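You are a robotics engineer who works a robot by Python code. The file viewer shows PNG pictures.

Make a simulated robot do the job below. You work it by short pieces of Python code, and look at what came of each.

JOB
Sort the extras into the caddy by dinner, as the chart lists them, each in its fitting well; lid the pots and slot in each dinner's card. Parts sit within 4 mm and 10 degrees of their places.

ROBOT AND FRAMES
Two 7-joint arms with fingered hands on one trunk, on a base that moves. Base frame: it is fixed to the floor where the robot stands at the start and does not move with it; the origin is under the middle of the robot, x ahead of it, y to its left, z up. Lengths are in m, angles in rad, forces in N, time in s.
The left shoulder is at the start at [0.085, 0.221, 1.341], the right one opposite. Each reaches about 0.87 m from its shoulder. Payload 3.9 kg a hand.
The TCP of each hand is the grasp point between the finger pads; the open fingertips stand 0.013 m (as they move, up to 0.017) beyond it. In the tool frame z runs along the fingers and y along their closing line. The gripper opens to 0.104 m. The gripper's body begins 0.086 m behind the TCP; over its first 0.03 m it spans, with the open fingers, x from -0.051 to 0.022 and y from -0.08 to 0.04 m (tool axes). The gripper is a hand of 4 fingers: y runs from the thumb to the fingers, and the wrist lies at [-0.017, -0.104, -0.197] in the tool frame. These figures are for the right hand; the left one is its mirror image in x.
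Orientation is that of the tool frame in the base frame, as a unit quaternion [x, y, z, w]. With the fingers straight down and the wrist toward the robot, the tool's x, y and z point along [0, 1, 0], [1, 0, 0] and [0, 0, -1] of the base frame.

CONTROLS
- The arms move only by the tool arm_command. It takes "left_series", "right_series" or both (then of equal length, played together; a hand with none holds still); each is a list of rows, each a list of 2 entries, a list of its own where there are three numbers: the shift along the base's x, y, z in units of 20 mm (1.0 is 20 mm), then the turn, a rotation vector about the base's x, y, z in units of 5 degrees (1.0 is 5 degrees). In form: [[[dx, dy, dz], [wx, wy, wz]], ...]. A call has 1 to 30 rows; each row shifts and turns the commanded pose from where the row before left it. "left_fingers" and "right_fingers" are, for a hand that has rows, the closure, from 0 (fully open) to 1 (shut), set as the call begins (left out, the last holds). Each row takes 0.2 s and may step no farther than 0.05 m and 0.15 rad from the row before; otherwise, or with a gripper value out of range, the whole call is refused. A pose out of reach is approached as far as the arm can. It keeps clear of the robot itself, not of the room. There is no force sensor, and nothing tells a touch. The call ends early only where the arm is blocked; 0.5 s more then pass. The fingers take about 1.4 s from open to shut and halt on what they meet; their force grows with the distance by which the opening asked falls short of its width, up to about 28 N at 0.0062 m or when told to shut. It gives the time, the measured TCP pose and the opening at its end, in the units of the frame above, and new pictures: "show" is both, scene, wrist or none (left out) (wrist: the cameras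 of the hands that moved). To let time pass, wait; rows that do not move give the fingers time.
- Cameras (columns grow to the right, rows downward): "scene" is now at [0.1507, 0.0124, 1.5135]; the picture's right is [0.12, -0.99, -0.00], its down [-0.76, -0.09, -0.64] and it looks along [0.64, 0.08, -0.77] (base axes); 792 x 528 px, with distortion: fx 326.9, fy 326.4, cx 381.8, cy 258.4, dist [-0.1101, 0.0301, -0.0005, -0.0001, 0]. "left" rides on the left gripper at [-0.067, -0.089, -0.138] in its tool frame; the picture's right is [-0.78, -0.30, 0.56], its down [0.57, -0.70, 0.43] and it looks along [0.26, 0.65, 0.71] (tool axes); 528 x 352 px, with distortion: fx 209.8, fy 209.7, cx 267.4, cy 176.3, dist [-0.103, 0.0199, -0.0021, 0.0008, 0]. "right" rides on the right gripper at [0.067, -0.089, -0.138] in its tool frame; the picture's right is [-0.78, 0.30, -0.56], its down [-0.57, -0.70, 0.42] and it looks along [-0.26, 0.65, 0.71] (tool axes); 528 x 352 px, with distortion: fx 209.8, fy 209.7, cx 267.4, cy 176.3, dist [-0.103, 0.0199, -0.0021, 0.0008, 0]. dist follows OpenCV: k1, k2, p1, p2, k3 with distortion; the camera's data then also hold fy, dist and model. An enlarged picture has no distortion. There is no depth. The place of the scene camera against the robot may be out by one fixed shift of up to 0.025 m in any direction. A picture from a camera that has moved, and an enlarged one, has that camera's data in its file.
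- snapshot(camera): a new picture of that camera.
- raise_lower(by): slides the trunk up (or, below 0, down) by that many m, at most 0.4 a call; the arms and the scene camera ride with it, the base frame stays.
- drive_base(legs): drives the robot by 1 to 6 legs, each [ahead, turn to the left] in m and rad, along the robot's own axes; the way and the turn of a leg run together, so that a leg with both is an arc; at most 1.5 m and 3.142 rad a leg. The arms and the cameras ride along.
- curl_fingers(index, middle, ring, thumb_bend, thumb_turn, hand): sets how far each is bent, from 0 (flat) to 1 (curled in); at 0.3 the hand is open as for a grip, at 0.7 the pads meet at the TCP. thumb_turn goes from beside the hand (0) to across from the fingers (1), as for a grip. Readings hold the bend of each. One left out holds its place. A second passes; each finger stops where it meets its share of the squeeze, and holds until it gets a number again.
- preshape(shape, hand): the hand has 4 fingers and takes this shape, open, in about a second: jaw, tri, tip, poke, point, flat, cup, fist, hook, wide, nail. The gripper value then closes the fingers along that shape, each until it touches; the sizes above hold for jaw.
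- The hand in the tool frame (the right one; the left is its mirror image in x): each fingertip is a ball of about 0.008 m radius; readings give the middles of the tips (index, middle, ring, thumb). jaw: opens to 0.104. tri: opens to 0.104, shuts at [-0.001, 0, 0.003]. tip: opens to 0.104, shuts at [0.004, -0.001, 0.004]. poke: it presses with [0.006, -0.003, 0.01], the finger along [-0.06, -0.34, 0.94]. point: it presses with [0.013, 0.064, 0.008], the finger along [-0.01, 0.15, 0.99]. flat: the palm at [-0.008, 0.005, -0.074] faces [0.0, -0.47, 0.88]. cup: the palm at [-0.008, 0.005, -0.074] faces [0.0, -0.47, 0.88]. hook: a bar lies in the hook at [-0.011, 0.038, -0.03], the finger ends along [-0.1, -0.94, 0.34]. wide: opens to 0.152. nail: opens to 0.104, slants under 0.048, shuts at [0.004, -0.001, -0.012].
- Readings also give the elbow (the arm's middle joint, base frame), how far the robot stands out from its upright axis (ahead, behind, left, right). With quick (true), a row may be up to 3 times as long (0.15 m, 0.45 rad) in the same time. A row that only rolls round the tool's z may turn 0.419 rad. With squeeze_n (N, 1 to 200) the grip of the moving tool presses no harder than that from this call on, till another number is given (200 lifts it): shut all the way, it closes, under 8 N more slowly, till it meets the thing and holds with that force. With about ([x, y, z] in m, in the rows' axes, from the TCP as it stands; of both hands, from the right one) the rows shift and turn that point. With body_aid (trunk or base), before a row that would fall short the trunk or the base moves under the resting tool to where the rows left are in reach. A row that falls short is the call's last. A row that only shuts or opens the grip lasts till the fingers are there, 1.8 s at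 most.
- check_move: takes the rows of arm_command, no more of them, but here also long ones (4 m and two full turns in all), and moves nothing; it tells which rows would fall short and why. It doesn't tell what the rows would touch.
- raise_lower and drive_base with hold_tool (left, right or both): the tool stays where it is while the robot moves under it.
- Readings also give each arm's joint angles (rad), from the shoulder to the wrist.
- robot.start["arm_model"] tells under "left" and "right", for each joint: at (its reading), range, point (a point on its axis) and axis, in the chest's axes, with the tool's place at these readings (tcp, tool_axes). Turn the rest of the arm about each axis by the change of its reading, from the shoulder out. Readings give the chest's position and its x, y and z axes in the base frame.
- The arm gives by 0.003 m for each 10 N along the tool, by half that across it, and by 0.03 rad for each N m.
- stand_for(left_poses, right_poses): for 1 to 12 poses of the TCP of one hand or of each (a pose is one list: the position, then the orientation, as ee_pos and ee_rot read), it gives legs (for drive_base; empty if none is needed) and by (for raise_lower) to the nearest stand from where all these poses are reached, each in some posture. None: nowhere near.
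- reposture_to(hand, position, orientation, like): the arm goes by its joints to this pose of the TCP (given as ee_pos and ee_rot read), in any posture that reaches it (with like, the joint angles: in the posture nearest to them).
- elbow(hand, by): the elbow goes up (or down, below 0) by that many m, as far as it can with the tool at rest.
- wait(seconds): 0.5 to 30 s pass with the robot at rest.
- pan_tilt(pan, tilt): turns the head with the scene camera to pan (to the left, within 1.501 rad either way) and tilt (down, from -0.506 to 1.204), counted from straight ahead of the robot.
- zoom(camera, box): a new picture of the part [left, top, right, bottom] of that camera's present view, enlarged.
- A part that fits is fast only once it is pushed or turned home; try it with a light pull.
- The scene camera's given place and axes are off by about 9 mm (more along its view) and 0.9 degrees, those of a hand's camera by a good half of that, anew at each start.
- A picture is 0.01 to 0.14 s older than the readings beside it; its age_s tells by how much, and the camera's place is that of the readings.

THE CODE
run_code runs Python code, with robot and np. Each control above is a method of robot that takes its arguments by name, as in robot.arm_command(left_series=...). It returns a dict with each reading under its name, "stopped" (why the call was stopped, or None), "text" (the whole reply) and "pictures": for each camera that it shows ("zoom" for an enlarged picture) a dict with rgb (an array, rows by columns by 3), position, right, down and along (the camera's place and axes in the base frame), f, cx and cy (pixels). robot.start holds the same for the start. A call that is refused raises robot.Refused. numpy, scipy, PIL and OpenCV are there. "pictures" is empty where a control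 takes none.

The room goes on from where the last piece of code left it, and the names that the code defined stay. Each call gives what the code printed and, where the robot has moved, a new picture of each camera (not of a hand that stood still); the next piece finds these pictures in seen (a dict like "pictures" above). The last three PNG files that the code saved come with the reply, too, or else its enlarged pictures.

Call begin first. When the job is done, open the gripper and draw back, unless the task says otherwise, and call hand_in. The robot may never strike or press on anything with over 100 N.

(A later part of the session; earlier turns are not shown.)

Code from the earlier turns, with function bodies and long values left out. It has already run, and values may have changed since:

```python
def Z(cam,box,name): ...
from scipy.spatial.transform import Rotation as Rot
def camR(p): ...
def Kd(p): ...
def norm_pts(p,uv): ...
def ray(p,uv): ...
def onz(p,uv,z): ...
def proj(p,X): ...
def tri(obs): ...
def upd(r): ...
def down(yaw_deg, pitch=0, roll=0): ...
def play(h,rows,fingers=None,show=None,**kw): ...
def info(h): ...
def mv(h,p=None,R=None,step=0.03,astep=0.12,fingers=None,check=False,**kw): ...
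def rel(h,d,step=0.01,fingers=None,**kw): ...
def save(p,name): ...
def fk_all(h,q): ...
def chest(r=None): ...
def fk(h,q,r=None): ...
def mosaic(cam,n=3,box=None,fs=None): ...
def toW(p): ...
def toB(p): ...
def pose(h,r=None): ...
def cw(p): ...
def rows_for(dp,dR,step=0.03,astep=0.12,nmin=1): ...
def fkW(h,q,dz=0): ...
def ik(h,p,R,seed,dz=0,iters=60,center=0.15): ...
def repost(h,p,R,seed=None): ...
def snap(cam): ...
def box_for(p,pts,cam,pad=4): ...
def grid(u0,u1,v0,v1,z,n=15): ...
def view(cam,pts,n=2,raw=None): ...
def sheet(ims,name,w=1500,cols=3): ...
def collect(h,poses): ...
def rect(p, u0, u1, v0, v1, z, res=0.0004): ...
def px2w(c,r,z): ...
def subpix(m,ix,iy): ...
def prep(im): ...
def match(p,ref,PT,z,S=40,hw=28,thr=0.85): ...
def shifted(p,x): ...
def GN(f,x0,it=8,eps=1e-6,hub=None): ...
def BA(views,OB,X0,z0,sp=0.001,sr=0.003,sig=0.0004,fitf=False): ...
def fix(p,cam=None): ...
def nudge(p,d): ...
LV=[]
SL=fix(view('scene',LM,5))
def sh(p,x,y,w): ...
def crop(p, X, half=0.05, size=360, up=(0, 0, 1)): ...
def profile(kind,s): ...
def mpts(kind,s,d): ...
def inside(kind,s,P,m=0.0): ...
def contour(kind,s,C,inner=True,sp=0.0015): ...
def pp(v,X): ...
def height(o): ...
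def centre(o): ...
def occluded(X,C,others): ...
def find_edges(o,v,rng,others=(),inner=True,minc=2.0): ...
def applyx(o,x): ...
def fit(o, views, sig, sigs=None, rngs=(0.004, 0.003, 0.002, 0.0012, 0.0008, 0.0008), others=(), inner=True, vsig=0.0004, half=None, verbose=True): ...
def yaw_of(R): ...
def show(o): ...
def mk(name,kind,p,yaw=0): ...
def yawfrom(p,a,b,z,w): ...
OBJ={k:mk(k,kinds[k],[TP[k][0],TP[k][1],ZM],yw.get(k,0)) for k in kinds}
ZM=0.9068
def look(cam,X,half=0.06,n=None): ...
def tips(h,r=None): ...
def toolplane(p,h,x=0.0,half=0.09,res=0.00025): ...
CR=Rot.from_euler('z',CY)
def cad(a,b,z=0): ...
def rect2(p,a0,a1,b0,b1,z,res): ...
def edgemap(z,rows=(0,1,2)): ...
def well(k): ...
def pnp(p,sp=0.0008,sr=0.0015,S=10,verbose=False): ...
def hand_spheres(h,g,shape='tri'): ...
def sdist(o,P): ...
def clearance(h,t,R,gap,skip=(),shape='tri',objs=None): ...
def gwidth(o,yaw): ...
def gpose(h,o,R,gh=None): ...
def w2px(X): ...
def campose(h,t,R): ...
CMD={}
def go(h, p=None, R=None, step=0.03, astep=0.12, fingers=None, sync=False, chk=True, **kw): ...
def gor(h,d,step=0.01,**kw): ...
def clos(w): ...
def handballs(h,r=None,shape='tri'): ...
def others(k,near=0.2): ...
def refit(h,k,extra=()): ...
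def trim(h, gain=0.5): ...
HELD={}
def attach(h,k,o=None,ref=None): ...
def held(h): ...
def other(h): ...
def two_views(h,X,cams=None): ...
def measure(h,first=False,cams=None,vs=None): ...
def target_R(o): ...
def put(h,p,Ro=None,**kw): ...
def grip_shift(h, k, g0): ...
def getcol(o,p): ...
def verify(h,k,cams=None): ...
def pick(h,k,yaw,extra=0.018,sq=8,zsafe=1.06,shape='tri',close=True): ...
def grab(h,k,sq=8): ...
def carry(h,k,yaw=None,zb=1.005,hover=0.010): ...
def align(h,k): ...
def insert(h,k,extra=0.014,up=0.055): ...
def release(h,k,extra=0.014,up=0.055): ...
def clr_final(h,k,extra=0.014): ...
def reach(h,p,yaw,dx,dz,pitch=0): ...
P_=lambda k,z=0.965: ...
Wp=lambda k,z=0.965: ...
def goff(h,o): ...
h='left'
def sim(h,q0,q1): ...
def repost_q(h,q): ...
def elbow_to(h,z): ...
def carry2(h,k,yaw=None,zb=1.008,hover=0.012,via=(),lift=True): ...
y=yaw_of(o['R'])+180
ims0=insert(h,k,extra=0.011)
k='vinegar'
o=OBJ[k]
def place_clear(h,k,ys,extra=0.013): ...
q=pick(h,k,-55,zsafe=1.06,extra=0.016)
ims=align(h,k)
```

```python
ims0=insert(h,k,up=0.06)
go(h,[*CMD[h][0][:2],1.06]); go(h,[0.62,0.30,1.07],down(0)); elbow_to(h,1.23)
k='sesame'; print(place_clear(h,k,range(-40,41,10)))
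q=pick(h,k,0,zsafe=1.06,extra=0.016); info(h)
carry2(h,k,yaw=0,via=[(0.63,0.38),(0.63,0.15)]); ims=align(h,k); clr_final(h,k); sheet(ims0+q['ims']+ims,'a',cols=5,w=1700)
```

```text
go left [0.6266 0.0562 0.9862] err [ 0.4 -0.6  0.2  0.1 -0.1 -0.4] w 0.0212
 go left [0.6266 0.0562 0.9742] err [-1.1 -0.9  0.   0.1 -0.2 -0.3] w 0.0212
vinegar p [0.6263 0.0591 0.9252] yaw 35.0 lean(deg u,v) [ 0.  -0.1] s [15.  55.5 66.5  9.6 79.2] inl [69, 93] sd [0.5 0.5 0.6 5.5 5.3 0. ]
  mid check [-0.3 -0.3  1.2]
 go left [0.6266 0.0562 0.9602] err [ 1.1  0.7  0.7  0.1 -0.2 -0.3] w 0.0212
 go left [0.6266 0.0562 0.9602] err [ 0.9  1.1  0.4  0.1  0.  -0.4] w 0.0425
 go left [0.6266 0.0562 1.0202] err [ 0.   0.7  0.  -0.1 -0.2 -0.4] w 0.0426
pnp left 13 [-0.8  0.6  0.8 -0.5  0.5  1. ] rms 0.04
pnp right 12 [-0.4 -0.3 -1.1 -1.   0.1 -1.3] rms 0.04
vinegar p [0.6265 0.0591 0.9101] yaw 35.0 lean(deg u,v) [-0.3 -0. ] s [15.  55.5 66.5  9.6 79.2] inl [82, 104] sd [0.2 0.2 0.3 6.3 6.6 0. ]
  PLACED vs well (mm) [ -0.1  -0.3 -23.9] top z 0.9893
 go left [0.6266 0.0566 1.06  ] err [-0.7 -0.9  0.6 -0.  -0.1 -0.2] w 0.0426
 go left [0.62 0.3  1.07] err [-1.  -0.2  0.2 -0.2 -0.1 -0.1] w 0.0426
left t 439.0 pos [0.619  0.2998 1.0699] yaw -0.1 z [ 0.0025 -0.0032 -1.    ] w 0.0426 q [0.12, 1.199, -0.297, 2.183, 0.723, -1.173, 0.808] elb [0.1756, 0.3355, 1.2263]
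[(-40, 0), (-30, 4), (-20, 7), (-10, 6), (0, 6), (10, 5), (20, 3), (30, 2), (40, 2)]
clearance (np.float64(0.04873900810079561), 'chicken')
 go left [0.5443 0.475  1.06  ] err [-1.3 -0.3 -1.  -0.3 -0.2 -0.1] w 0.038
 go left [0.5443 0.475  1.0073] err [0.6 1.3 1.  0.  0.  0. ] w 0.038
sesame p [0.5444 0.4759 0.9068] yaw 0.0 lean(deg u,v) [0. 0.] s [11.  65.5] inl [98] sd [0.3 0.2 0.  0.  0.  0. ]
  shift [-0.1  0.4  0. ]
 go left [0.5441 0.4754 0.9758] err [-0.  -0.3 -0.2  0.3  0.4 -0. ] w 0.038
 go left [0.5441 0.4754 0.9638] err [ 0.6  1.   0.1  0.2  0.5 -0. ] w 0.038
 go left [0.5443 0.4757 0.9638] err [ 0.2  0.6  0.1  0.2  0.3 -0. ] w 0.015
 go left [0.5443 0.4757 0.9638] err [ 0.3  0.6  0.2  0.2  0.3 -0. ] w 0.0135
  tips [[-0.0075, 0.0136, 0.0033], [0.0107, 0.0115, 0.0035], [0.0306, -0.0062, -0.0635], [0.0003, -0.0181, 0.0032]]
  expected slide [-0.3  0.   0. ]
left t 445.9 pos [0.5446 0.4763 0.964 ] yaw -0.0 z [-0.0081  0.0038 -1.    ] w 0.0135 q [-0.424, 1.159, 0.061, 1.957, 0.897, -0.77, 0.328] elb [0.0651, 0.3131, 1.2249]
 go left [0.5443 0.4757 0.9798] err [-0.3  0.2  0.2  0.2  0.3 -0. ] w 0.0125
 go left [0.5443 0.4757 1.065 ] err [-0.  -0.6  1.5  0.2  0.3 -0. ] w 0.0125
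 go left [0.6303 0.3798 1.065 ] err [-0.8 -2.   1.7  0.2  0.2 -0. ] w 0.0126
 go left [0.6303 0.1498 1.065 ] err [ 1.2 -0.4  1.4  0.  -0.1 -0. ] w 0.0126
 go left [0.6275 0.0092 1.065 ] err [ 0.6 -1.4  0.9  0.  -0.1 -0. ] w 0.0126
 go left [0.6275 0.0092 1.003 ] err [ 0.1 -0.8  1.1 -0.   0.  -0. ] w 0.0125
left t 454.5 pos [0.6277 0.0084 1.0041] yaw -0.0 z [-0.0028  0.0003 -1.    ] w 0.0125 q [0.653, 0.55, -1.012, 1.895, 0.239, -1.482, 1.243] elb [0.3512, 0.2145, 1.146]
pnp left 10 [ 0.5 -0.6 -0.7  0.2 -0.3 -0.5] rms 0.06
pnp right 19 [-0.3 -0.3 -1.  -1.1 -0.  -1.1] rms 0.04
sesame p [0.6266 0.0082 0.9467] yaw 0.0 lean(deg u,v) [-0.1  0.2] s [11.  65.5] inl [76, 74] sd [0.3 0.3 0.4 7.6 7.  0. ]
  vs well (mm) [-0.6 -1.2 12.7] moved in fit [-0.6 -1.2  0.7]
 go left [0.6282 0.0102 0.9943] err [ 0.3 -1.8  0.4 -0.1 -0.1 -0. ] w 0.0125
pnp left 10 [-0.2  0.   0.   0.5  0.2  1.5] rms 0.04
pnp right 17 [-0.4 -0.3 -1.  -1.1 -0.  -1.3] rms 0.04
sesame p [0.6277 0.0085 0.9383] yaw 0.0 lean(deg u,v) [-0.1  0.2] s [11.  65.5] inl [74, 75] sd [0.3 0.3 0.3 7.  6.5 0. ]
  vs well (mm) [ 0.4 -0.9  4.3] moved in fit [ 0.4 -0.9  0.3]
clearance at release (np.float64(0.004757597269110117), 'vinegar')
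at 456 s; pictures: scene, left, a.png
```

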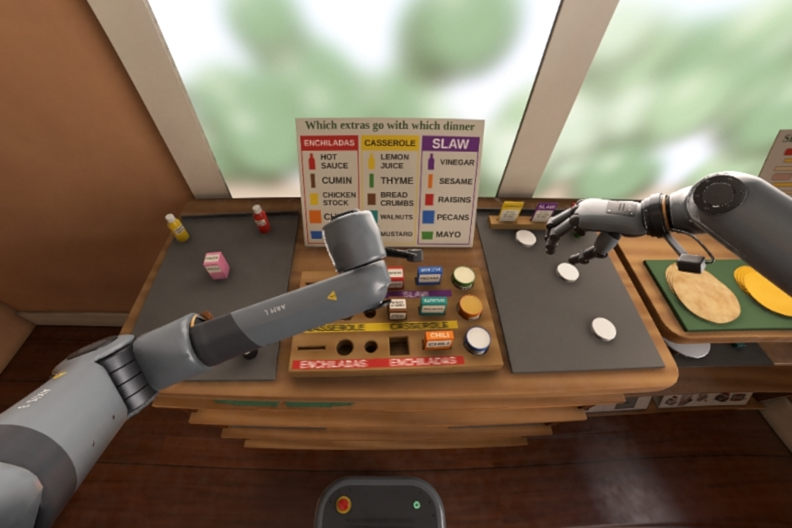

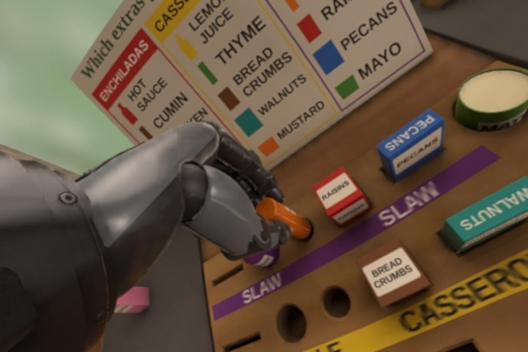

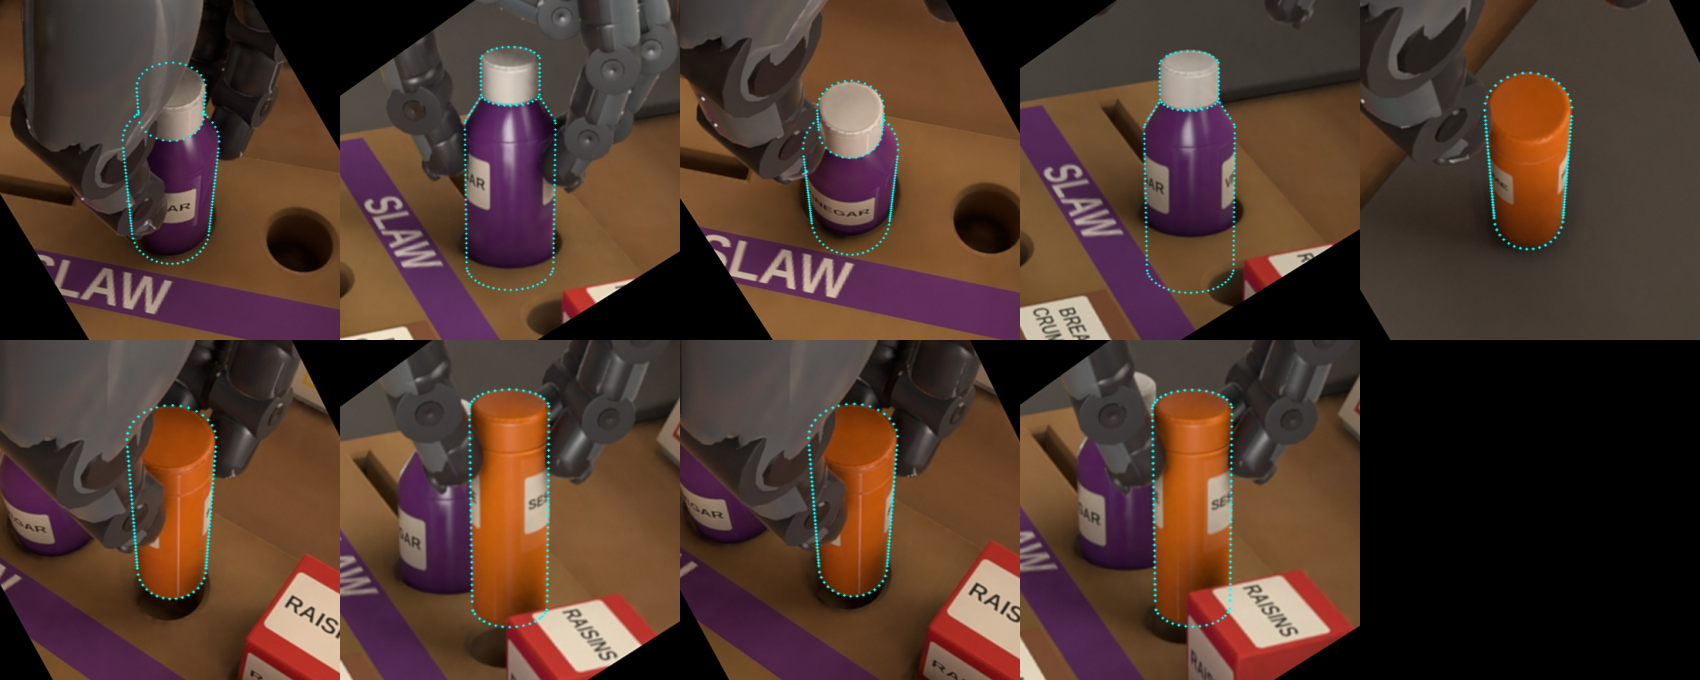

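```python
ims0=insert(h,k,extra=0.012,up=0.055)
go(h,[*CMD[h][0][:2],1.06]); go(h,[0.58,0.25,1.07],down(-20)); elbow_to(h,1.22)
k='chicken'; o=OBJ[k]; y=yaw_of(o['R'])-90
print(clearance(h,gpose(h,o,down(y)),down(y),0.05,skip=[k]))
go(h,[0.55,0.36,1.07],down(y)); info(h)
sheet(ims0,'a',cols=4,w=1400)
```

```text
go left [0.6279 0.0109 0.992 ] err [ 0.3  0.  -0.2  0.1 -0.2 -0. ] w 0.0125
 go left [0.6279 0.0109 0.98  ] err [ 0.2 -0.2  0.8 -0.  -0.2 -0. ] w 0.0128
sesame p [0.6264 0.0105 0.9249] yaw 0.0 lean(deg u,v) [-0.2 -0.3] s [11.  65.5] inl [48, 36] sd [ 0.6  0.7  0.8 14.4 15.5  0. ]
  mid check [-0.9  1.1  0.9]
 go left [0.6279 0.0109 0.966 ] err [ 0.5 -0.9  0.8 -0.  -0.2 -0. ] w 0.0129
 go left [0.6279 0.0109 0.966 ] err [-0.6 -1.7  1.  -0.  -0.2 -0. ] w 0.0325
 go left [0.6279 0.0109 1.021 ] err [ 0.4 -0.   1.4 -0.  -0.2 -0. ] w 0.0326
pnp left 11 [ 0.1 -0.1  0.3  0.4 -0.  -0.6] rms 0.04
pnp right 18 [-0.4 -0.3 -1.  -1.2 -0.  -1.3] rms 0.04
sesame p [0.6265 0.0102 0.9102] yaw 0.0 lean(deg u,v) [0.2 0.2] s [11.  65.5] inl [59, 66] sd [ 0.3  0.4  0.4 12.9 12.1  0. ]
  PLACED vs well (mm) [ -0.7   0.8 -23.8] top z 0.9757
 go left [0.6281 0.0109 1.06  ] err [ 0.6 -1.  -0.1 -0.  -0.1 -0. ] w 0.0326
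 go left [0.58 0.25 1.07] err [-0.7 -0.6 -0.2 -0.  -0.2  0.3] w 0.0326
left t 465.6 pos [0.58   0.2493 1.0702] yaw -19.6 z [ 0.  0. -1.] w 0.0326 q [0.042, 1.215, -0.253, 2.309, 0.859, -1.087, 0.529] elb [0.1578, 0.3372, 1.2303]
(np.float64(0.008156854072976527), 'cumin')
 go left [0.55 0.36 1.07] err [ 1.3  1.1  0.4 -0.1 -0.  -0.6] w 0.0326
left t 467.6 pos [0.5513 0.3611 1.0704] yaw -72.1 z [ 0.0001 -0.002  -1.    ] w 0.0326 q [-0.009, 1.307, 0.054, 1.901, 1.859, -1.311, -0.965] elb [0.1478, 0.3434, 1.2601]
at 468 s; pictures: scene, left, a.png
```

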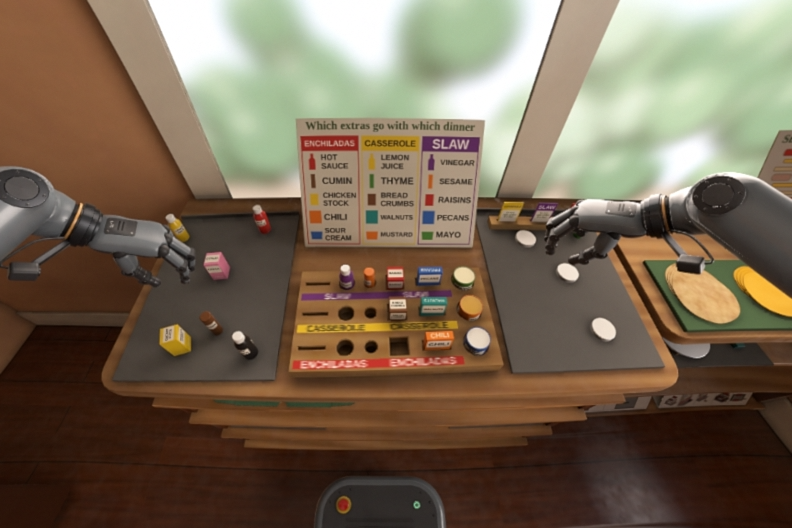

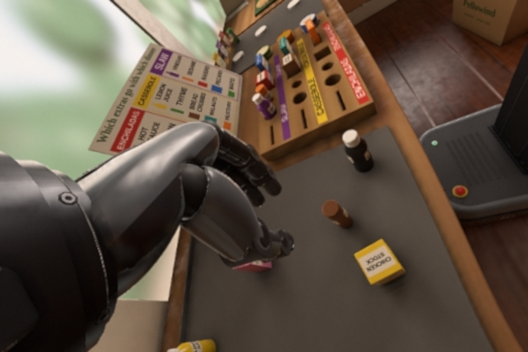

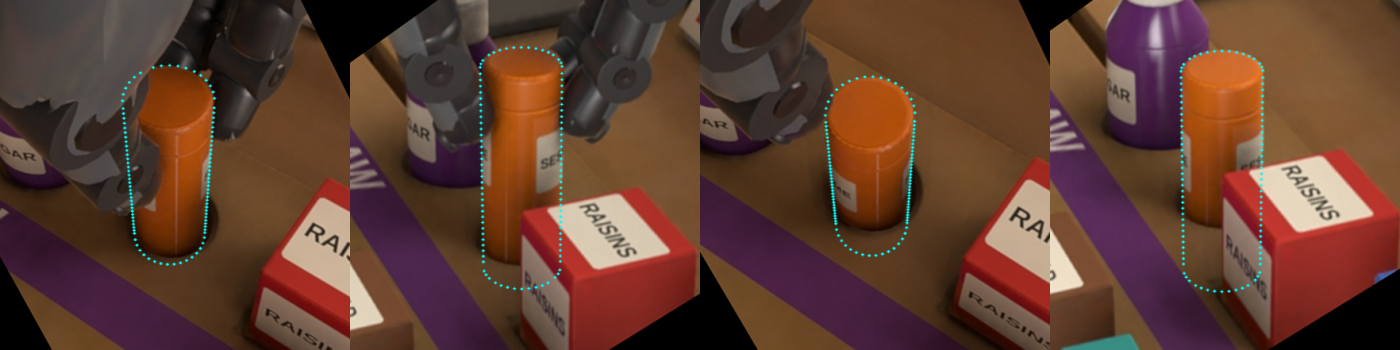

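```python
k='cumin'; o=OBJ[k]
cl=[(y,round(clearance(h,gpose(h,o,down(y)),down(y),0.038,skip=[k])[0]*1000)) for y in range(-60,31,10)]; print(cl, place_clear(h,k,range(-40,41,10)))
y=max([c for c in cl if -20<=c[0]<=20],key=lambda c:c[1])[0]
q=pick(h,k,y,zsafe=1.06,extra=0.016); info(h)
carry2(h,k,yaw=-10,via=[(0.60,0.25),(0.57,0.05)]); ims=align(h,k); clr_final(h,k); sheet(q['ims']+ims,'a',cols=5,w=1700)
```

```text
[(-60, 14), (-50, 16), (-40, 19), (-30, 22), (-20, 26), (-10, 32), (0, 35), (10, 34), (20, 33), (30, 31)] [(-40, 24), (-30, 27), (-20, 25), (-10, 25), (0, 26), (10, 30), (20, 35), (30, 41), (40, 46)]
clearance (np.float64(0.03453698101202421), 'chicken')
 go left [0.5265 0.3285 1.06  ] err [ 0.4  0.2  1.6  0.1  0.1 -0.4] w 0.0369
 go left [0.5265 0.3285 1.0073] err [-0.7  0.4 -1.   0.   0.  -0.2] w 0.0369
cumin p [0.5281 0.329  0.9068] yaw 0.0 lean(deg u,v) [0. 0.] s [11.  65.5] inl [105] sd [0.3 0.2 0.  0.  0.  0. ]
  shift [ 1.4 -0.   0. ]
 go left [0.5279 0.3285 0.9758] err [-0.3  0.6 -1.   0.   0.3 -0. ] w 0.0369
 go left [0.5279 0.3285 0.9638] err [ 0.1 -0.3 -0.1  0.   0.3 -0. ] w 0.0369
 go left [0.5279 0.3284 0.9638] err [ 0.1 -0.3  0.2  0.   0.2 -0. ] w 0.0135
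 go left [0.5279 0.3284 0.9638] err [ 0.1 -0.2  0.1  0.   0.2 -0. ] w 0.0133
  tips [[-0.0075, 0.0115, 0.0034], [0.0114, 0.0136, 0.0043], [0.0292, -0.0074, -0.0613], [0.0012, -0.0181, 0.003]]
  expected slide [-0.5  0.   0. ]
left t 475.0 pos [0.528  0.3282 0.9639] yaw -0.0 z [-0.0056  0.0007 -1.    ] w 0.0133 q [-0.36, 1.112, -0.218, 2.244, 0.428, -0.922, 0.798] elb [0.0747, 0.3067, 1.2045]
 go left [0.5279 0.3284 0.9798] err [ 0.2 -1.   0.6  0.   0.2 -0. ] w 0.0123
 go left [0.5279 0.3284 1.065 ] err [-1.1  0.1 -0.8  0.   0.2 -0. ] w 0.0123
 go left [0.6002 0.2494 1.065 ] err [ 1.5 -0.   0.7  0.3  0.1  0.1] w 0.0123
 go left [0.5702 0.0494 1.065 ] err [-0.1  0.1 -0.8  0.  -0.2 -0. ] w 0.0124
 go left [0.4794 0.0069 1.065 ] err [ 0.6  1.1 -0.2 -0.1 -0.2 -0. ] w 0.0123
 go left [0.4794 0.0069 1.003 ] err [-0.1 -0.1 -0.3 -0.  -0.1 -0. ] w 0.0123
left t 482.8 pos [0.4793 0.0069 1.0027] yaw -10.0 z [ 0.  0. -1.] w 0.0123 q [0.431, 0.686, -1.171, 2.327, 0.037, -1.573, 1.26] elb [0.2783, 0.2466, 1.1244]
pnp left 20 [-0.2 -0.1  0.3 -0.4  0.9  1.2] rms 0.04
pnp right 15 [ 0.1 -0.3 -1.5 -0.5  0.5 -0.6] rms 0.05
cumin p [0.4777 0.011  0.9461] yaw -10.0 lean(deg u,v) [ 0.7 -1.8] s [11.  65.5] inl [54, 61] sd [0.2 0.3 0.3 7.2 7.3 0. ]
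  vs well (mm) [-1.5  3.4 12.1] moved in fit [-1.5  3.4  0.1]
 go left [0.4803 0.0053 0.995 ] err [-0.5 -1.2  0.4 -0.  -0.1 -0. ] w 0.0124
pnp left 22 [ 0.1  0.7 -0.9  0.5  0.8  0.3] rms 0.04
pnp right 13 [ 0.2 -0.2 -1.4 -0.8  0.4 -0.3] rms 0.05
cumin p [0.4789 0.0072 0.9384] yaw -10.0 lean(deg u,v) [ 0.1 -0.1] s [11.  65.5] inl [59, 66] sd [0.2 0.3 0.3 7.  6.8 0. ]
  vs well (mm) [-0.4 -0.3  4.4] moved in fit [-0.4 -0.3  0.4]
clearance at release (np.float64(0.022448936536873416), 'bread')
at 484 s; pictures: scene, left, a.png
```

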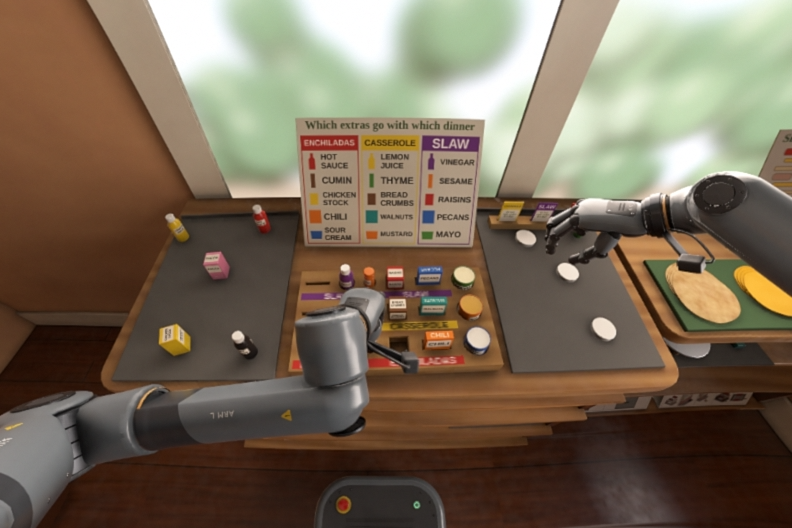

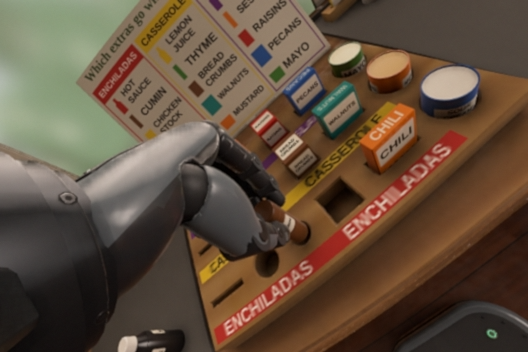

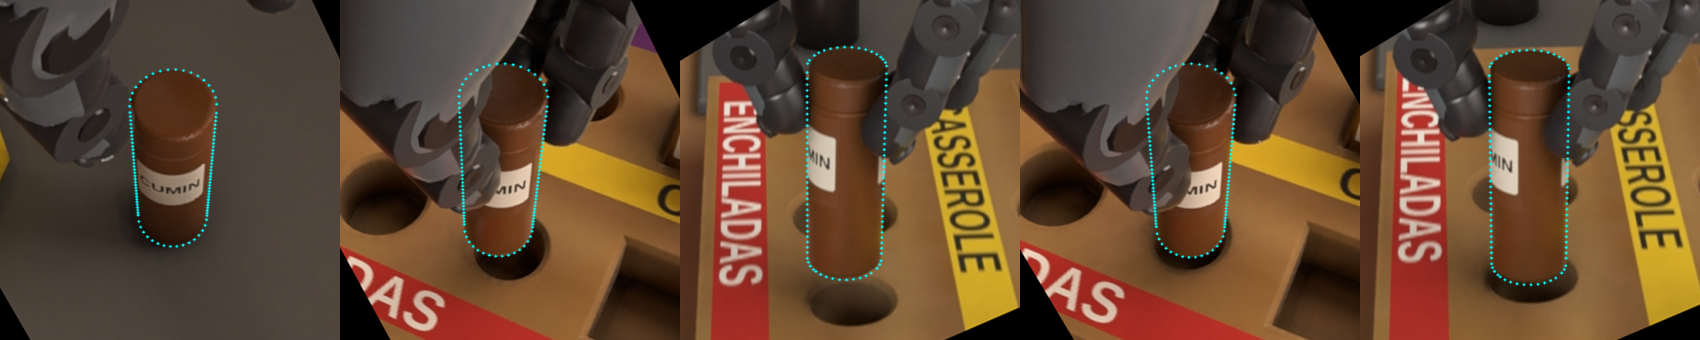

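```python
ims0=insert(h,k,extra=0.012,up=0.055)
go(h,[*CMD[h][0][:2],1.06]); go(h,[0.58,0.08,1.07],down(-15)); go(h,[0.58,0.25,1.07],down(-20)); elbow_to(h,1.22)
k='chicken'; o=OBJ[k]; y=yaw_of(o['R'])-90; print(place_clear(h,k,[0.7],0.011))
go(h,[0.55,0.36,1.07],down(y)); info(h)
q=pick(h,k,y,zsafe=1.06); info(h)
carry2(h,k,yaw=0,via=[(0.60,0.35),(0.60,0.15),(0.56,-0.02)]); ims=align(h,k); clr_final(h,k,0.011); sheet(ims0+q['ims']+ims,'a',cols=5,w=1700)
```

```text
go left [0.4806 0.0057 0.9926] err [ 0.7  0.3  0.   0.   0.1 -0. ] w 0.0124
 go left [0.4806 0.0057 0.9806] err [-0.7 -0.5 -0.2  0.1  0.1 -0. ] w 0.0124
cumin p [0.4783 0.0072 0.9256] yaw -10.0 lean(deg u,v) [-0.  -0.1] s [11.  65.5] inl [30, 54] sd [0.5 0.6 0.6 9.1 9.  0. ]
  mid check [-1.  -0.3  1.6]
 go left [0.4806 0.0057 0.9666] err [-0.1 -1.1 -0.5 -0.1  0.  -0.2] w 0.0124
 go left [0.4806 0.0057 0.9666] err [-0.  -0.8 -0.4  0.  -0.1 -0. ] w 0.0335
 go left [0.4806 0.0057 1.0216] err [-0.2 -2.1 -0.2 -0.1  0.  -0. ] w 0.0338
pnp left 21 [-0.  -0.9  1.3 -0.6  0.9  1. ] rms 0.04
pnp right 14 [ 0.  -0.2 -1.5 -0.5  0.3 -0.6] rms 0.05
cumin p [0.4789 0.0076 0.9096] yaw -10.0 lean(deg u,v) [-0.3  0.3] s [11.  65.5] inl [33, 62] sd [ 0.2  0.3  0.4 14.7 10.3  0. ]
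  PLACED vs well (mm) [ -0.3   0.  -24.4] top z 0.9751
 go left [0.4805 0.0046 1.06  ] err [ 0.1  0.4  0.3 -0.   0.  -0. ] w 0.0338
 go left [0.58 0.08 1.07] err [ 1.3 -1.2  1.5  0.1 -0.1  0.2] w 0.0338
 go left [0.58 0.25 1.07] err [-0.1 -0.6  0.6 -0.2 -0.3 -0. ] w 0.0338
left t 494.4 pos [0.5803 0.2493 1.0705] yaw -20.0 z [ 0.0054 -0.0017 -1.    ] w 0.0338 q [0.024, 1.175, -0.22, 2.311, 0.855, -1.112, 0.496] elb [0.1567, 0.3308, 1.217]
[(0.7, 7)]
 go left [0.55 0.36 1.07] err [ 0.6  0.8 -0.7  0.  -0.1 -0.4] w 0.0338
left t 496.4 pos [0.5506 0.3608 1.0693] yaw -71.8 z [ 0.002   0.0001 -1.    ] w 0.0338 q [-0.01, 1.272, 0.075, 1.904, 1.826, -1.339, -0.951] elb [0.1465, 0.3422, 1.2499]
clearance (np.float64(0.07930119414644327), 'soy')
 go left [0.4913 0.3944 1.06  ] err [-0.   1.6 -2.2  0.3  0.  -0. ] w 0.0515
 go left [0.4913 0.3944 0.9998] err [ 1.1 -1.1  1.3  0.2  0.1 -0. ] w 0.0516
chicken p [0.4913 0.3961 0.9068] yaw 18.6 lean(deg u,v) [0. 0.] s [33.7 33.7 58. ] inl [164] sd [0.2 0.2 0.  0.  0.  5.1]
  shift [-0.1  0.3  0. ]
 go left [0.4912 0.3947 0.9683] err [-0.6  0.9 -0.3  0.3  0.1 -0.1] w 0.0516
 go left [0.4912 0.3947 0.9563] err [-0.6 -0.3 -0.6  0.3  0.1 -0.1] w 0.0516
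 go left [0.491  0.3946 0.9561] err [-0.4 -0.  -0.4  0.2  0.1 -0. ] w 0.0302
 go left [0.491  0.3946 0.9561] err [-0.3 -0.1 -0.4  0.2  0.1 -0. ] w 0.0299
  tips [[-0.0088, 0.0214, 0.0039], [0.0108, 0.0218, 0.0038], [0.0305, -0.0059, -0.0617], [0.0005, -0.024, 0.0031]]
  expected slide [ 0.3 -0.9 -0. ]
left t 502.7 pos [0.4907 0.3945 0.9557] yaw -71.5 z [-0.0022  0.0059 -1.    ] w 0.0299 q [-0.269, 1.152, 0.086, 1.873, 1.728, -1.23, -1.182] elb [0.0968, 0.3161, 1.2172]
 go left [0.491  0.3946 0.9721] err [-0.1  1.   0.7 -0.4 -0.1 -0.3] w 0.0299
 go left [0.491  0.3946 1.0573] err [ 0.4  0.1  0.9 -0.4 -0.1 -0.3] w 0.0299
 go left [0.6004 0.3493 1.0573] err [-0.5 -0.9  1.3 -0.1 -0.5  0.3] w 0.0299
 go left [0.6004 0.1493 1.0573] err [ 0.4  1.1  0.1 -0.1 -0.5  0.1] w 0.0299
 go left [ 0.5604 -0.0207  1.0573] err [-0.1  1.2 -0.2 -0.1 -0.5  0.3] w 0.0299
 go left [ 0.4803 -0.047   1.0573] err [-1.5 -0.1  0.1 -0.1 -0.3  0.3] w 0.0293
 go left [ 0.4803 -0.047   0.9953] err [-1.6  0.4  0.5 -0.2 -0.3  0.3] w 0.0293
left t 513.5 pos [ 0.4786 -0.0467  0.9958] yaw 1.0 z [ 0.0025 -0.0031 -1.    ] w 0.0293 q [0.525, 0.449, -1.265, 2.149, -0.024, -1.758, 1.468] elb [0.3204, 0.1861, 1.1071]
pnp left 22 [ 1.1  0.6 -0.1  1.6  0.7  0.8] rms 0.04
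pnp right 14 [ 0.  -0.2 -1.3 -1.2  0.1 -0.3] rms 0.09
chicken p [ 0.4769 -0.0447  0.9457] yaw 92.4 lean(deg u,v) [0.5 0.9] s [33.7 33.7 58. ] inl [139, 167] sd [0.2 0.2 0.3 4.2 3.2 4.2]
  vs well (mm) [-3.   1.6 11.7] moved in fit [-3.   1.6 -0.3]
 go left [ 0.4828 -0.0495  0.9876] err [ 1.1  1.1  1.3  0.1 -0.1  0.1] w 0.0293
pnp left 21 [-0.2 -0.3  0.2 -0.   0.9 -0.5] rms 0.04
pnp right 13 [ 0.1 -0.3 -1.3 -1.1  0.1 -0.3] rms 0.09
chicken p [ 0.4807 -0.046   0.938 ] yaw 90.7 lean(deg u,v) [ 0.2 -0.5] s [33.7 33.7 58. ] inl [141, 155] sd [0.2 0.2 0.3 4.7 3.5 4.1]
  vs well (mm) [0.8 0.3 4. ] moved in fit [ 0.8  0.3 -0. ]
clearance at release (np.float64(0.005718300218964438), 'bread')
at 514 s; pictures: scene, left, a.png
```

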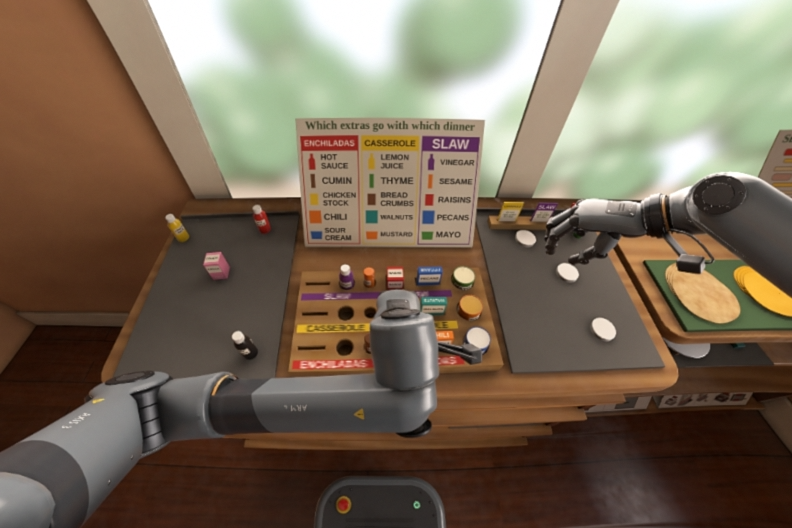

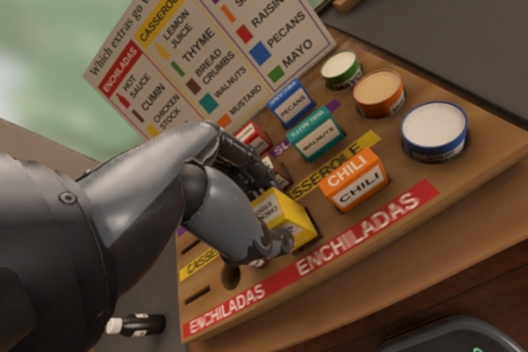

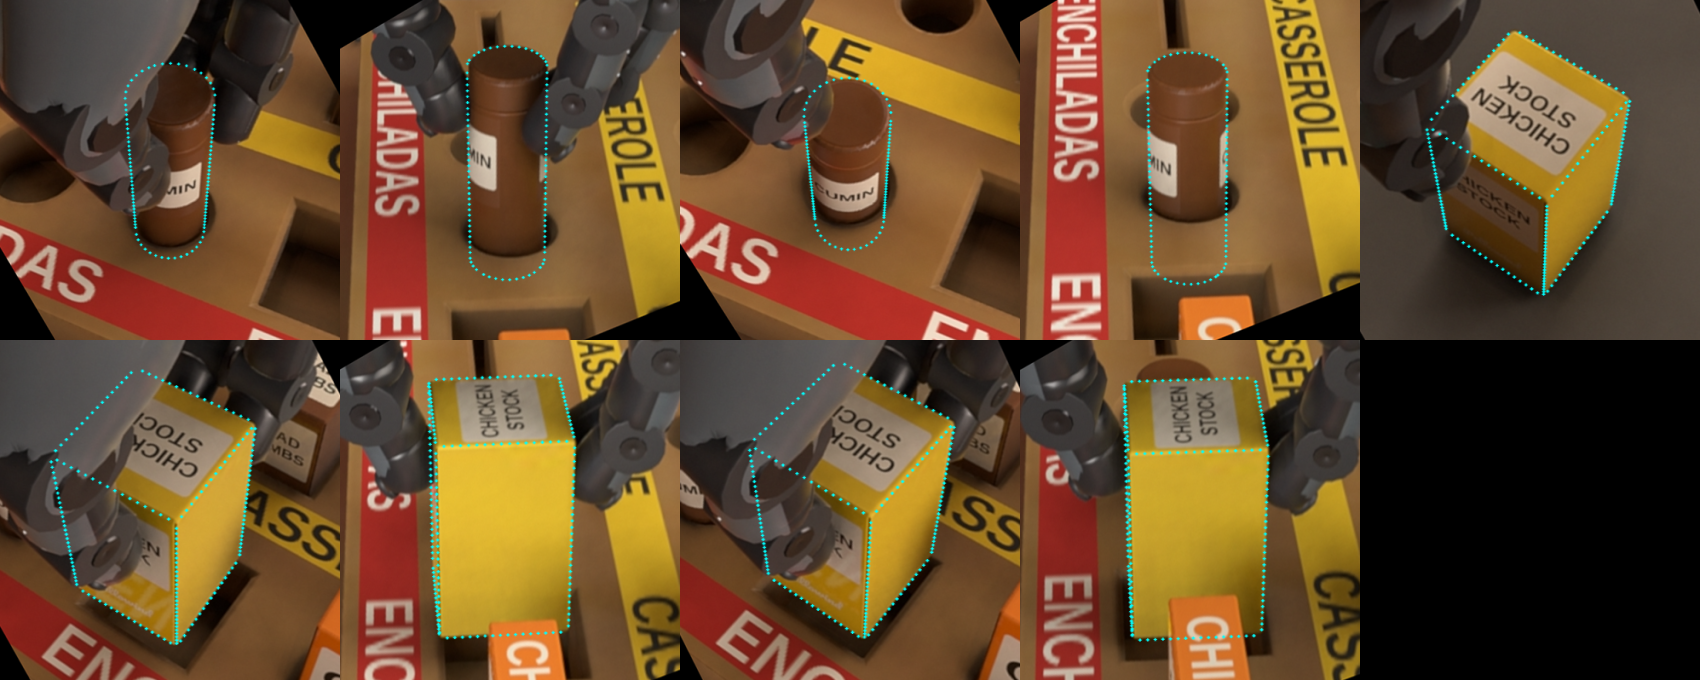

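```python
ims0=insert(h,k,extra=0.011,up=0.055)
go(h,[*CMD[h][0][:2],1.06]); elbow_to(h,1.18); go(h,[0.58,0.05,1.07],down(-10)); go(h,[0.62,0.25,1.07],down(0)); elbow_to(h,1.23)
k='lemon'; pc=place_clear(h,k,range(-50,41,10)); print(pc)
q=pick(h,k,15,zsafe=1.06,extra=0.016); info(h)
carry2(h,k,yaw=-20,via=[(0.66,0.30)]); ims=align(h,k); clr_final(h,k,0.012); sheet(ims0+q['ims']+ims,'a',cols=5,w=1700)
```

```text
go left [ 0.4818 -0.0494  0.9857] err [-0.4  1.6  0.6  0.1 -0.1  0. ] w 0.0293
 go left [ 0.4818 -0.0494  0.9737] err [-0.4  1.7 -0.8  0.2 -0.1  0. ] w 0.0293
chicken p [ 0.4789 -0.0474  0.9251] yaw 91.1 lean(deg u,v) [-0.  -0.2] s [33.7 33.7 58. ] inl [105, 141] sd [0.4 0.6 0.6 6.4 4.7 5. ]
  mid check [-1.  -1.1  1.1]
 go left [ 0.4818 -0.0494  0.9597] err [ 0.5  0.5  0.9  0.2 -0.1  0. ] w 0.0293
 go left [ 0.4818 -0.0494  0.9597] err [ 0.5  0.7  1.2  0.2 -0.1  0. ] w 0.0448
 go left [ 0.4818 -0.0494  1.0147] err [-0.4  0.3  0.2  0.2 -0.1  0.2] w 0.0452
pnp left 23 [ 0.1  1.1  0.7  1.  -0.2 -0. ] rms 0.04
pnp right 15 [ 0.  -0.3 -1.5 -0.7  0.2 -0.6] rms 0.08
chicken p [ 0.48   -0.0464  0.9092] yaw 90.7 lean(deg u,v) [-0.7 -0.6] s [33.7 33.7 58. ] inl [113, 152] sd [0.2 0.3 0.3 7.  6.1 4.5]
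  PLACED vs well (mm) [  0.1  -0.  -24.8] top z 0.9672
 go left [ 0.4816 -0.0493  1.06  ] err [ 0.1  0.3 -0.1 -0.1 -0.1 -0.1] w 0.0452
left t 521.5 pos [ 0.4816 -0.0487  1.0596] yaw -0.9 z [ 0.0139  0.0082 -0.9999] w 0.0452 q [0.834, 0.548, -1.311, 2.292, 0.274, -1.857, 1.634] elb [0.389, 0.2118, 1.1721]
 go left [0.58 0.05 1.07] err [ 0.5  1.3  0.7 -0.3  0.1  0.3] w 0.0452
 go left [0.62 0.25 1.07] err [-2.9  2.1 -0.  -0.3 -0.1 -0.1] w 0.0452
left t 525.7 pos [0.6194 0.2501 1.0699] yaw -0.1 z [ 0.0021 -0.006  -1.    ] w 0.0452 q [0.284, 1.239, -0.506, 2.229, 0.672, -1.196, 0.984] elb [0.2036, 0.3397, 1.2409]
[(-50, 18), (-40, 16), (-30, 11), (-20, 7), (-10, 5), (0, 8), (10, 10), (20, 10), (30, 11), (40, 16)]
clearance (np.float64(0.11350858362628456), 'cocoa')
 go left [0.7922 0.5006 1.06  ] err [-0.7  0.6  0.4  0.2  0.   0.2] w 0.0452
 go left [0.7922 0.5006 1.021 ] err [-0.6  0.3  0.2  0.1  0.   0.1] w 0.0452
lemon p [0.7913 0.5002 0.9068] yaw 0.0 lean(deg u,v) [0. 0.] s [15.  55.5 66.5  9.6 79.2] inl [168] sd [0.1 0.2 0.  0.  0.  0. ]
  shift [-0.8 -0.9  0. ]
 go left [0.7915 0.4997 0.9693] err [ 1.2  1.4 -0.2  0.2  0.   0.2] w 0.0452
 go left [0.7915 0.4997 0.9573] err [-0.  -1.4  0.2  0.2  0.   0.2] w 0.0452
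 go left [0.7915 0.4993 0.9574] err [-0.1 -1.   0.6  0.1  0.   0.1] w 0.0197
 go left [0.7915 0.4993 0.9574] err [-0.1 -1.   0.4  0.1  0.   0.1] w 0.0199
  tips [[-0.0079, 0.0172, 0.003], [0.0106, 0.0163, 0.0045], [0.0298, -0.0066, -0.0627], [0.0007, -0.0236, 0.0025]]
  expected slide [-1.8 -0.5 -0. ]
left t 534.6 pos [0.7914 0.4984 0.9578] yaw 15.2 z [-0.      0.0028 -1.    ] w 0.0199 q [0.723, 0.867, -0.62, 0.866, 0.888, -0.773, 0.368] elb [0.336, 0.2893, 1.215]
 go left [0.7915 0.4993 0.9734] err [ 0.8 -0.1 -0.7  0.1  0.   0.2] w 0.0198
 go left [0.7915 0.4993 1.0586] err [ 0.2 -1.7 -0.1  0.1  0.   0.2] w 0.019
 go left [0.6614 0.2985 1.0586] err [ 1.5 -0.9  0.3  0.1 -0.  -0.3] w 0.0199
 go left [0.554  0.057  1.0586] err [ 0.3 -1.6  0.8  0.  -0.1 -0.2] w 0.0179
 go left [0.554  0.057  0.9966] err [ 1.7 -0.5 -0.1 -0.   0.  -0.3] w 0.0183
left t 542.2 pos [0.5557 0.0564 0.9965] yaw -20.3 z [ 0.  0. -1.] w 0.0183 q [0.424, 0.843, -0.955, 2.225, 0.304, -1.26, 0.953] elb [0.2656, 0.2788, 1.1532]
pnp left 14 [-0.7  1.   1.4  0.2  0.2 -0.3] rms 0.04
pnp right 15 [ 0.  -0.3 -1.4 -0.7  0.3 -0.7] rms 0.03
lemon p [0.5526 0.0582 0.9456] yaw -35.1 lean(deg u,v) [0.5 0.9] s [15.  55.5 66.5  9.6 79.2] inl [102, 125] sd [0.2 0.2 0.2 3.9 3.8 0. ]
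  vs well (mm) [-0.  -0.2 11.6] moved in fit [-0.  -0.2 -0.4]
 go left [0.5536 0.0564 0.9889] err [ 0.7 -0.3  0.5 -0.4  0.1 -0.3] w 0.0189
pnp left 14 [-1.1  0.2 -0.  -0.2  0.8  0.4] rms 0.04
pnp right 17 [ 0.  -0.2 -1.3 -0.7  0.5 -0.9] rms 0.03
lemon p [0.552  0.0586 0.9383] yaw -35.1 lean(deg u,v) [-0.1  0.2] s [15.  55.5 66.5  9.6 79.2] inl [103, 131] sd [0.2 0.2 0.2 3.7 3.7 0. ]
  vs well (mm) [-0.6  0.2  4.3] moved in fit [-0.6  0.2  0.3]
clearance at release (np.float64(0.006363702488723397), 'vinegar')
at 543 s; pictures: scene, left, a.png
```

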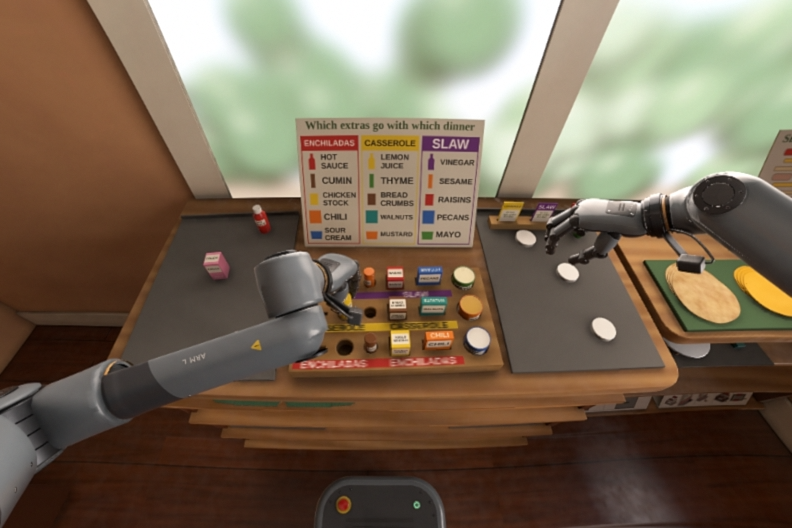

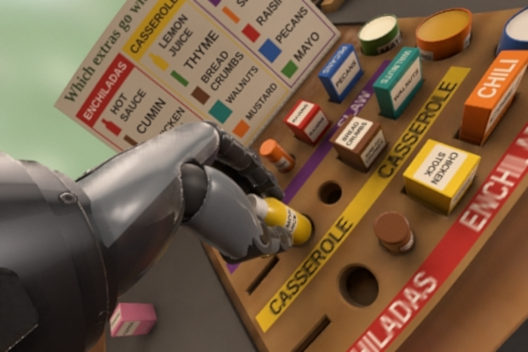

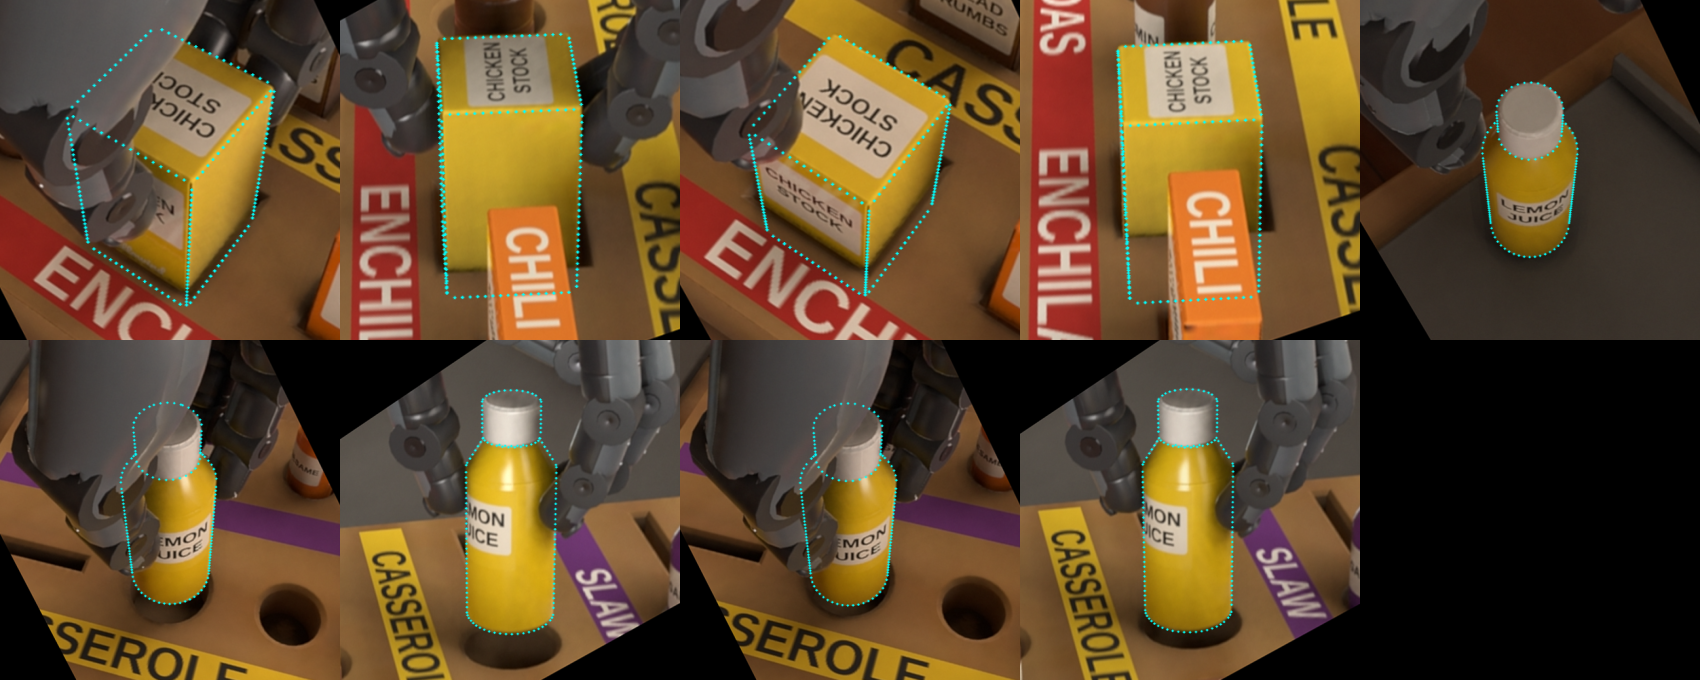

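```python
ims0=insert(h,k,extra=0.012,up=0.06)
go(h,[*CMD[h][0][:2],1.06]); go(h,[0.62,0.25,1.07],down(0)); elbow_to(h,1.23)
print('rail',tri([sh(SL,843,71,900),sh(LV[1],286,33,500)]))
k='hot'; pc=place_clear(h,k,range(-50,41,10)); print(pc)
go(h,[0.74,0.30,1.06])
q=pick(h,k,0,zsafe=1.06,extra=0.016); info(h)
carry2(h,k,yaw=-35,via=[(0.68,0.27),(0.58,0.12)]); ims=align(h,k); clr_final(h,k,0.012); sheet(ims0+q['ims']+ims,'a',cols=5,w=1700)
```

```text
go left [0.5542 0.0561 0.9866] err [-0.5 -0.2  0.4  0.1  0.  -0.3] w 0.0202
 go left [0.5542 0.0561 0.9746] err [-0.4  0.3 -0.1  0.   0.1 -0.3] w 0.0209
lemon p [0.5511 0.0593 0.9255] yaw -35.0 lean(deg u,v) [-0.2 -1.2] s [15.  55.5 66.5  9.6 79.2] inl [69, 83] sd [0.5 0.5 0.5 5.8 5.2 0. ]
  mid check [-1.6  0.8  1.5]
 go left [0.5542 0.0561 0.9606] err [ 0.7 -0.5  1.7 -0.  -0.  -0.3] w 0.0199
 go left [0.5542 0.0561 0.9606] err [ 0.6 -0.6  1.9 -0.  -0.  -0.3] w 0.0404
 go left [0.5542 0.0561 1.0206] err [ 0.1  1.2  0.9 -0.  -0.  -0.3] w 0.0407
pnp left 15 [ 0.9 -0.1  0.8  0.3 -0.8 -0.3] rms 0.04
pnp right 17 [ 0.1 -0.1 -1.3 -0.9  0.4 -0.9] rms 0.03
lemon p [0.5527 0.058  0.9101] yaw -35.1 lean(deg u,v) [-0.3  0.1] s [15.  55.5 66.5  9.6 79.2] inl [100, 115] sd [0.2 0.2 0.3 6.  6.2 0. ]
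  PLACED vs well (mm) [  0.   -0.5 -23.9] top z 0.9893
 go left [0.5543 0.0567 1.06  ] err [ 0.2  0.3 -0.  -0.  -0.  -0.2] w 0.0407
 go left [0.62 0.25 1.07] err [-0.4  0.2 -1.3 -0.1  0.1 -0.1] w 0.0407
rail (array([0.8704, 0.2014, 0.9164]), [0.0, 0.0])
[(-50, -1), (-40, 6), (-30, 11), (-20, 7), (-10, 6), (0, 8), (10, 11), (20, 10), (30, 12), (40, 16)]
 go left [0.74 0.3  1.06] err [-0.3 -0.3 -0.7  0.   0.2 -0.1] w 0.0407
clearance (np.float64(0.09068626946207052), 'cocoa')
 go left [0.8163 0.285  1.06  ] err [ 0.3 -0.2  0.5  0.1  0.1 -0.1] w 0.0437
 go left [0.8163 0.285  1.021 ] err [-0.1 -1.6 -0.7  0.   0.  -0.1] w 0.0437
hot p [0.8161 0.2846 0.9068] yaw 0.0 lean(deg u,v) [0. 0.] s [15.  55.5 66.5  9.6 79.2] inl [165] sd [0.2 0.1 0.  0.  0.  0. ]
  shift [-0.1 -0.8  0. ]
 go left [0.8162 0.2841 0.9693] err [ 0.2  0.3  1.2  0.1  0.1 -0.1] w 0.0437
 go left [0.8162 0.2841 0.9573] err [ 1.1  0.8 -0.6  0.   0.  -0.1] w 0.0437
 go left [0.8165 0.2844 0.9571] err [ 0.9  0.8 -0.2  0.1  0.1 -0.1] w 0.022
 go left [0.8165 0.2844 0.9571] err [ 0.8  0.7 -0.2  0.1  0.1 -0.1] w 0.022
  tips [[-0.008, 0.0189, 0.0039], [0.0108, 0.0177, 0.0039], [0.0296, -0.0057, -0.0623], [-0.0001, -0.021, 0.0027]]
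  expected slide [ 1.2 -0.   0. ]
left t 560.2 pos [0.8173 0.285  0.9569] yaw -0.1 z [-0.0012  0.0016 -1.    ] w 0.022 q [0.754, 0.717, -0.75, 1.138, 0.709, -0.866, 0.545] elb [0.3581, 0.2574, 1.1904]
 go left [0.8165 0.2844 0.9731] err [ 0.6  1.2 -0.5  0.1  0.1 -0.1] w 0.0223
 go left [0.8165 0.2844 1.0583] err [-0.6  0.7 -1.1  0.1  0.1 -0.1] w 0.0224
 go left [0.6792 0.2702 1.0583] err [-0.1  0.   0.3 -0.3  0.1  0.4] w 0.0224
 go left [0.5792 0.1202 1.0583] err [-0.9 -0.3 -1.1 -0.3  0.2  0.1] w 0.0224
 go left [0.4778 0.0578 1.0583] err [ 0.6  1.6  0.6 -0.1  0.2  0.1] w 0.0228
 go left [0.4778 0.0578 0.9963] err [ 1.2 -0.5 -1.   0.   0.3 -0. ] w 0.0232
left t 568.7 pos [0.479  0.0573 0.9953] yaw -35.0 z [-0.0044  0.0005 -1.    ] w 0.0232 q [-0.049, 0.55, -0.696, 2.398, 0.199, -1.349, 0.335] elb [0.1586, 0.2005, 1.0764]
pnp left 12 [ 0.5  0.1  0.3  0.2 -1.1 -0.2] rms 0.03
pnp right 10 [ 0.  -0.1 -1.3 -1.1  0.2 -0.8] rms 0.04
hot p [0.476  0.0573 0.9457] yaw -35.0 lean(deg u,v) [1.5 0.4] s [15.  55.5 66.5  9.6 79.2] inl [108, 117] sd [0.2 0.2 0.2 3.8 3.6 0. ]
  vs well (mm) [-2.6 -0.2 11.7] moved in fit [-2.6 -0.2 -0.3]
 go left [0.4791 0.0576 0.9887] err [-1.   0.  -0.4 -0.5  0.5 -0. ] w 0.0232
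pnp left 12 [-0.   0.5  0.6 -0.4  0.2 -0.7] rms 0.04
pnp right 9 [ 0.1 -0.2 -1.1 -1.1  0.7 -0.9] rms 0.04
hot p [0.4785 0.0567 0.9386] yaw -35.0 lean(deg u,v) [0.2 0.4] s [15.  55.5 66.5  9.6 79.2] inl [105, 102] sd [0.2 0.2 0.2 3.7 3.6 0. ]
  vs well (mm) [-0.1 -0.9  4.6] moved in fit [-0.1 -0.9  0.6]
clearance at release (np.float64(0.0101675402839022), 'cumin')
at 569 s; pictures: scene, left, a.png
```

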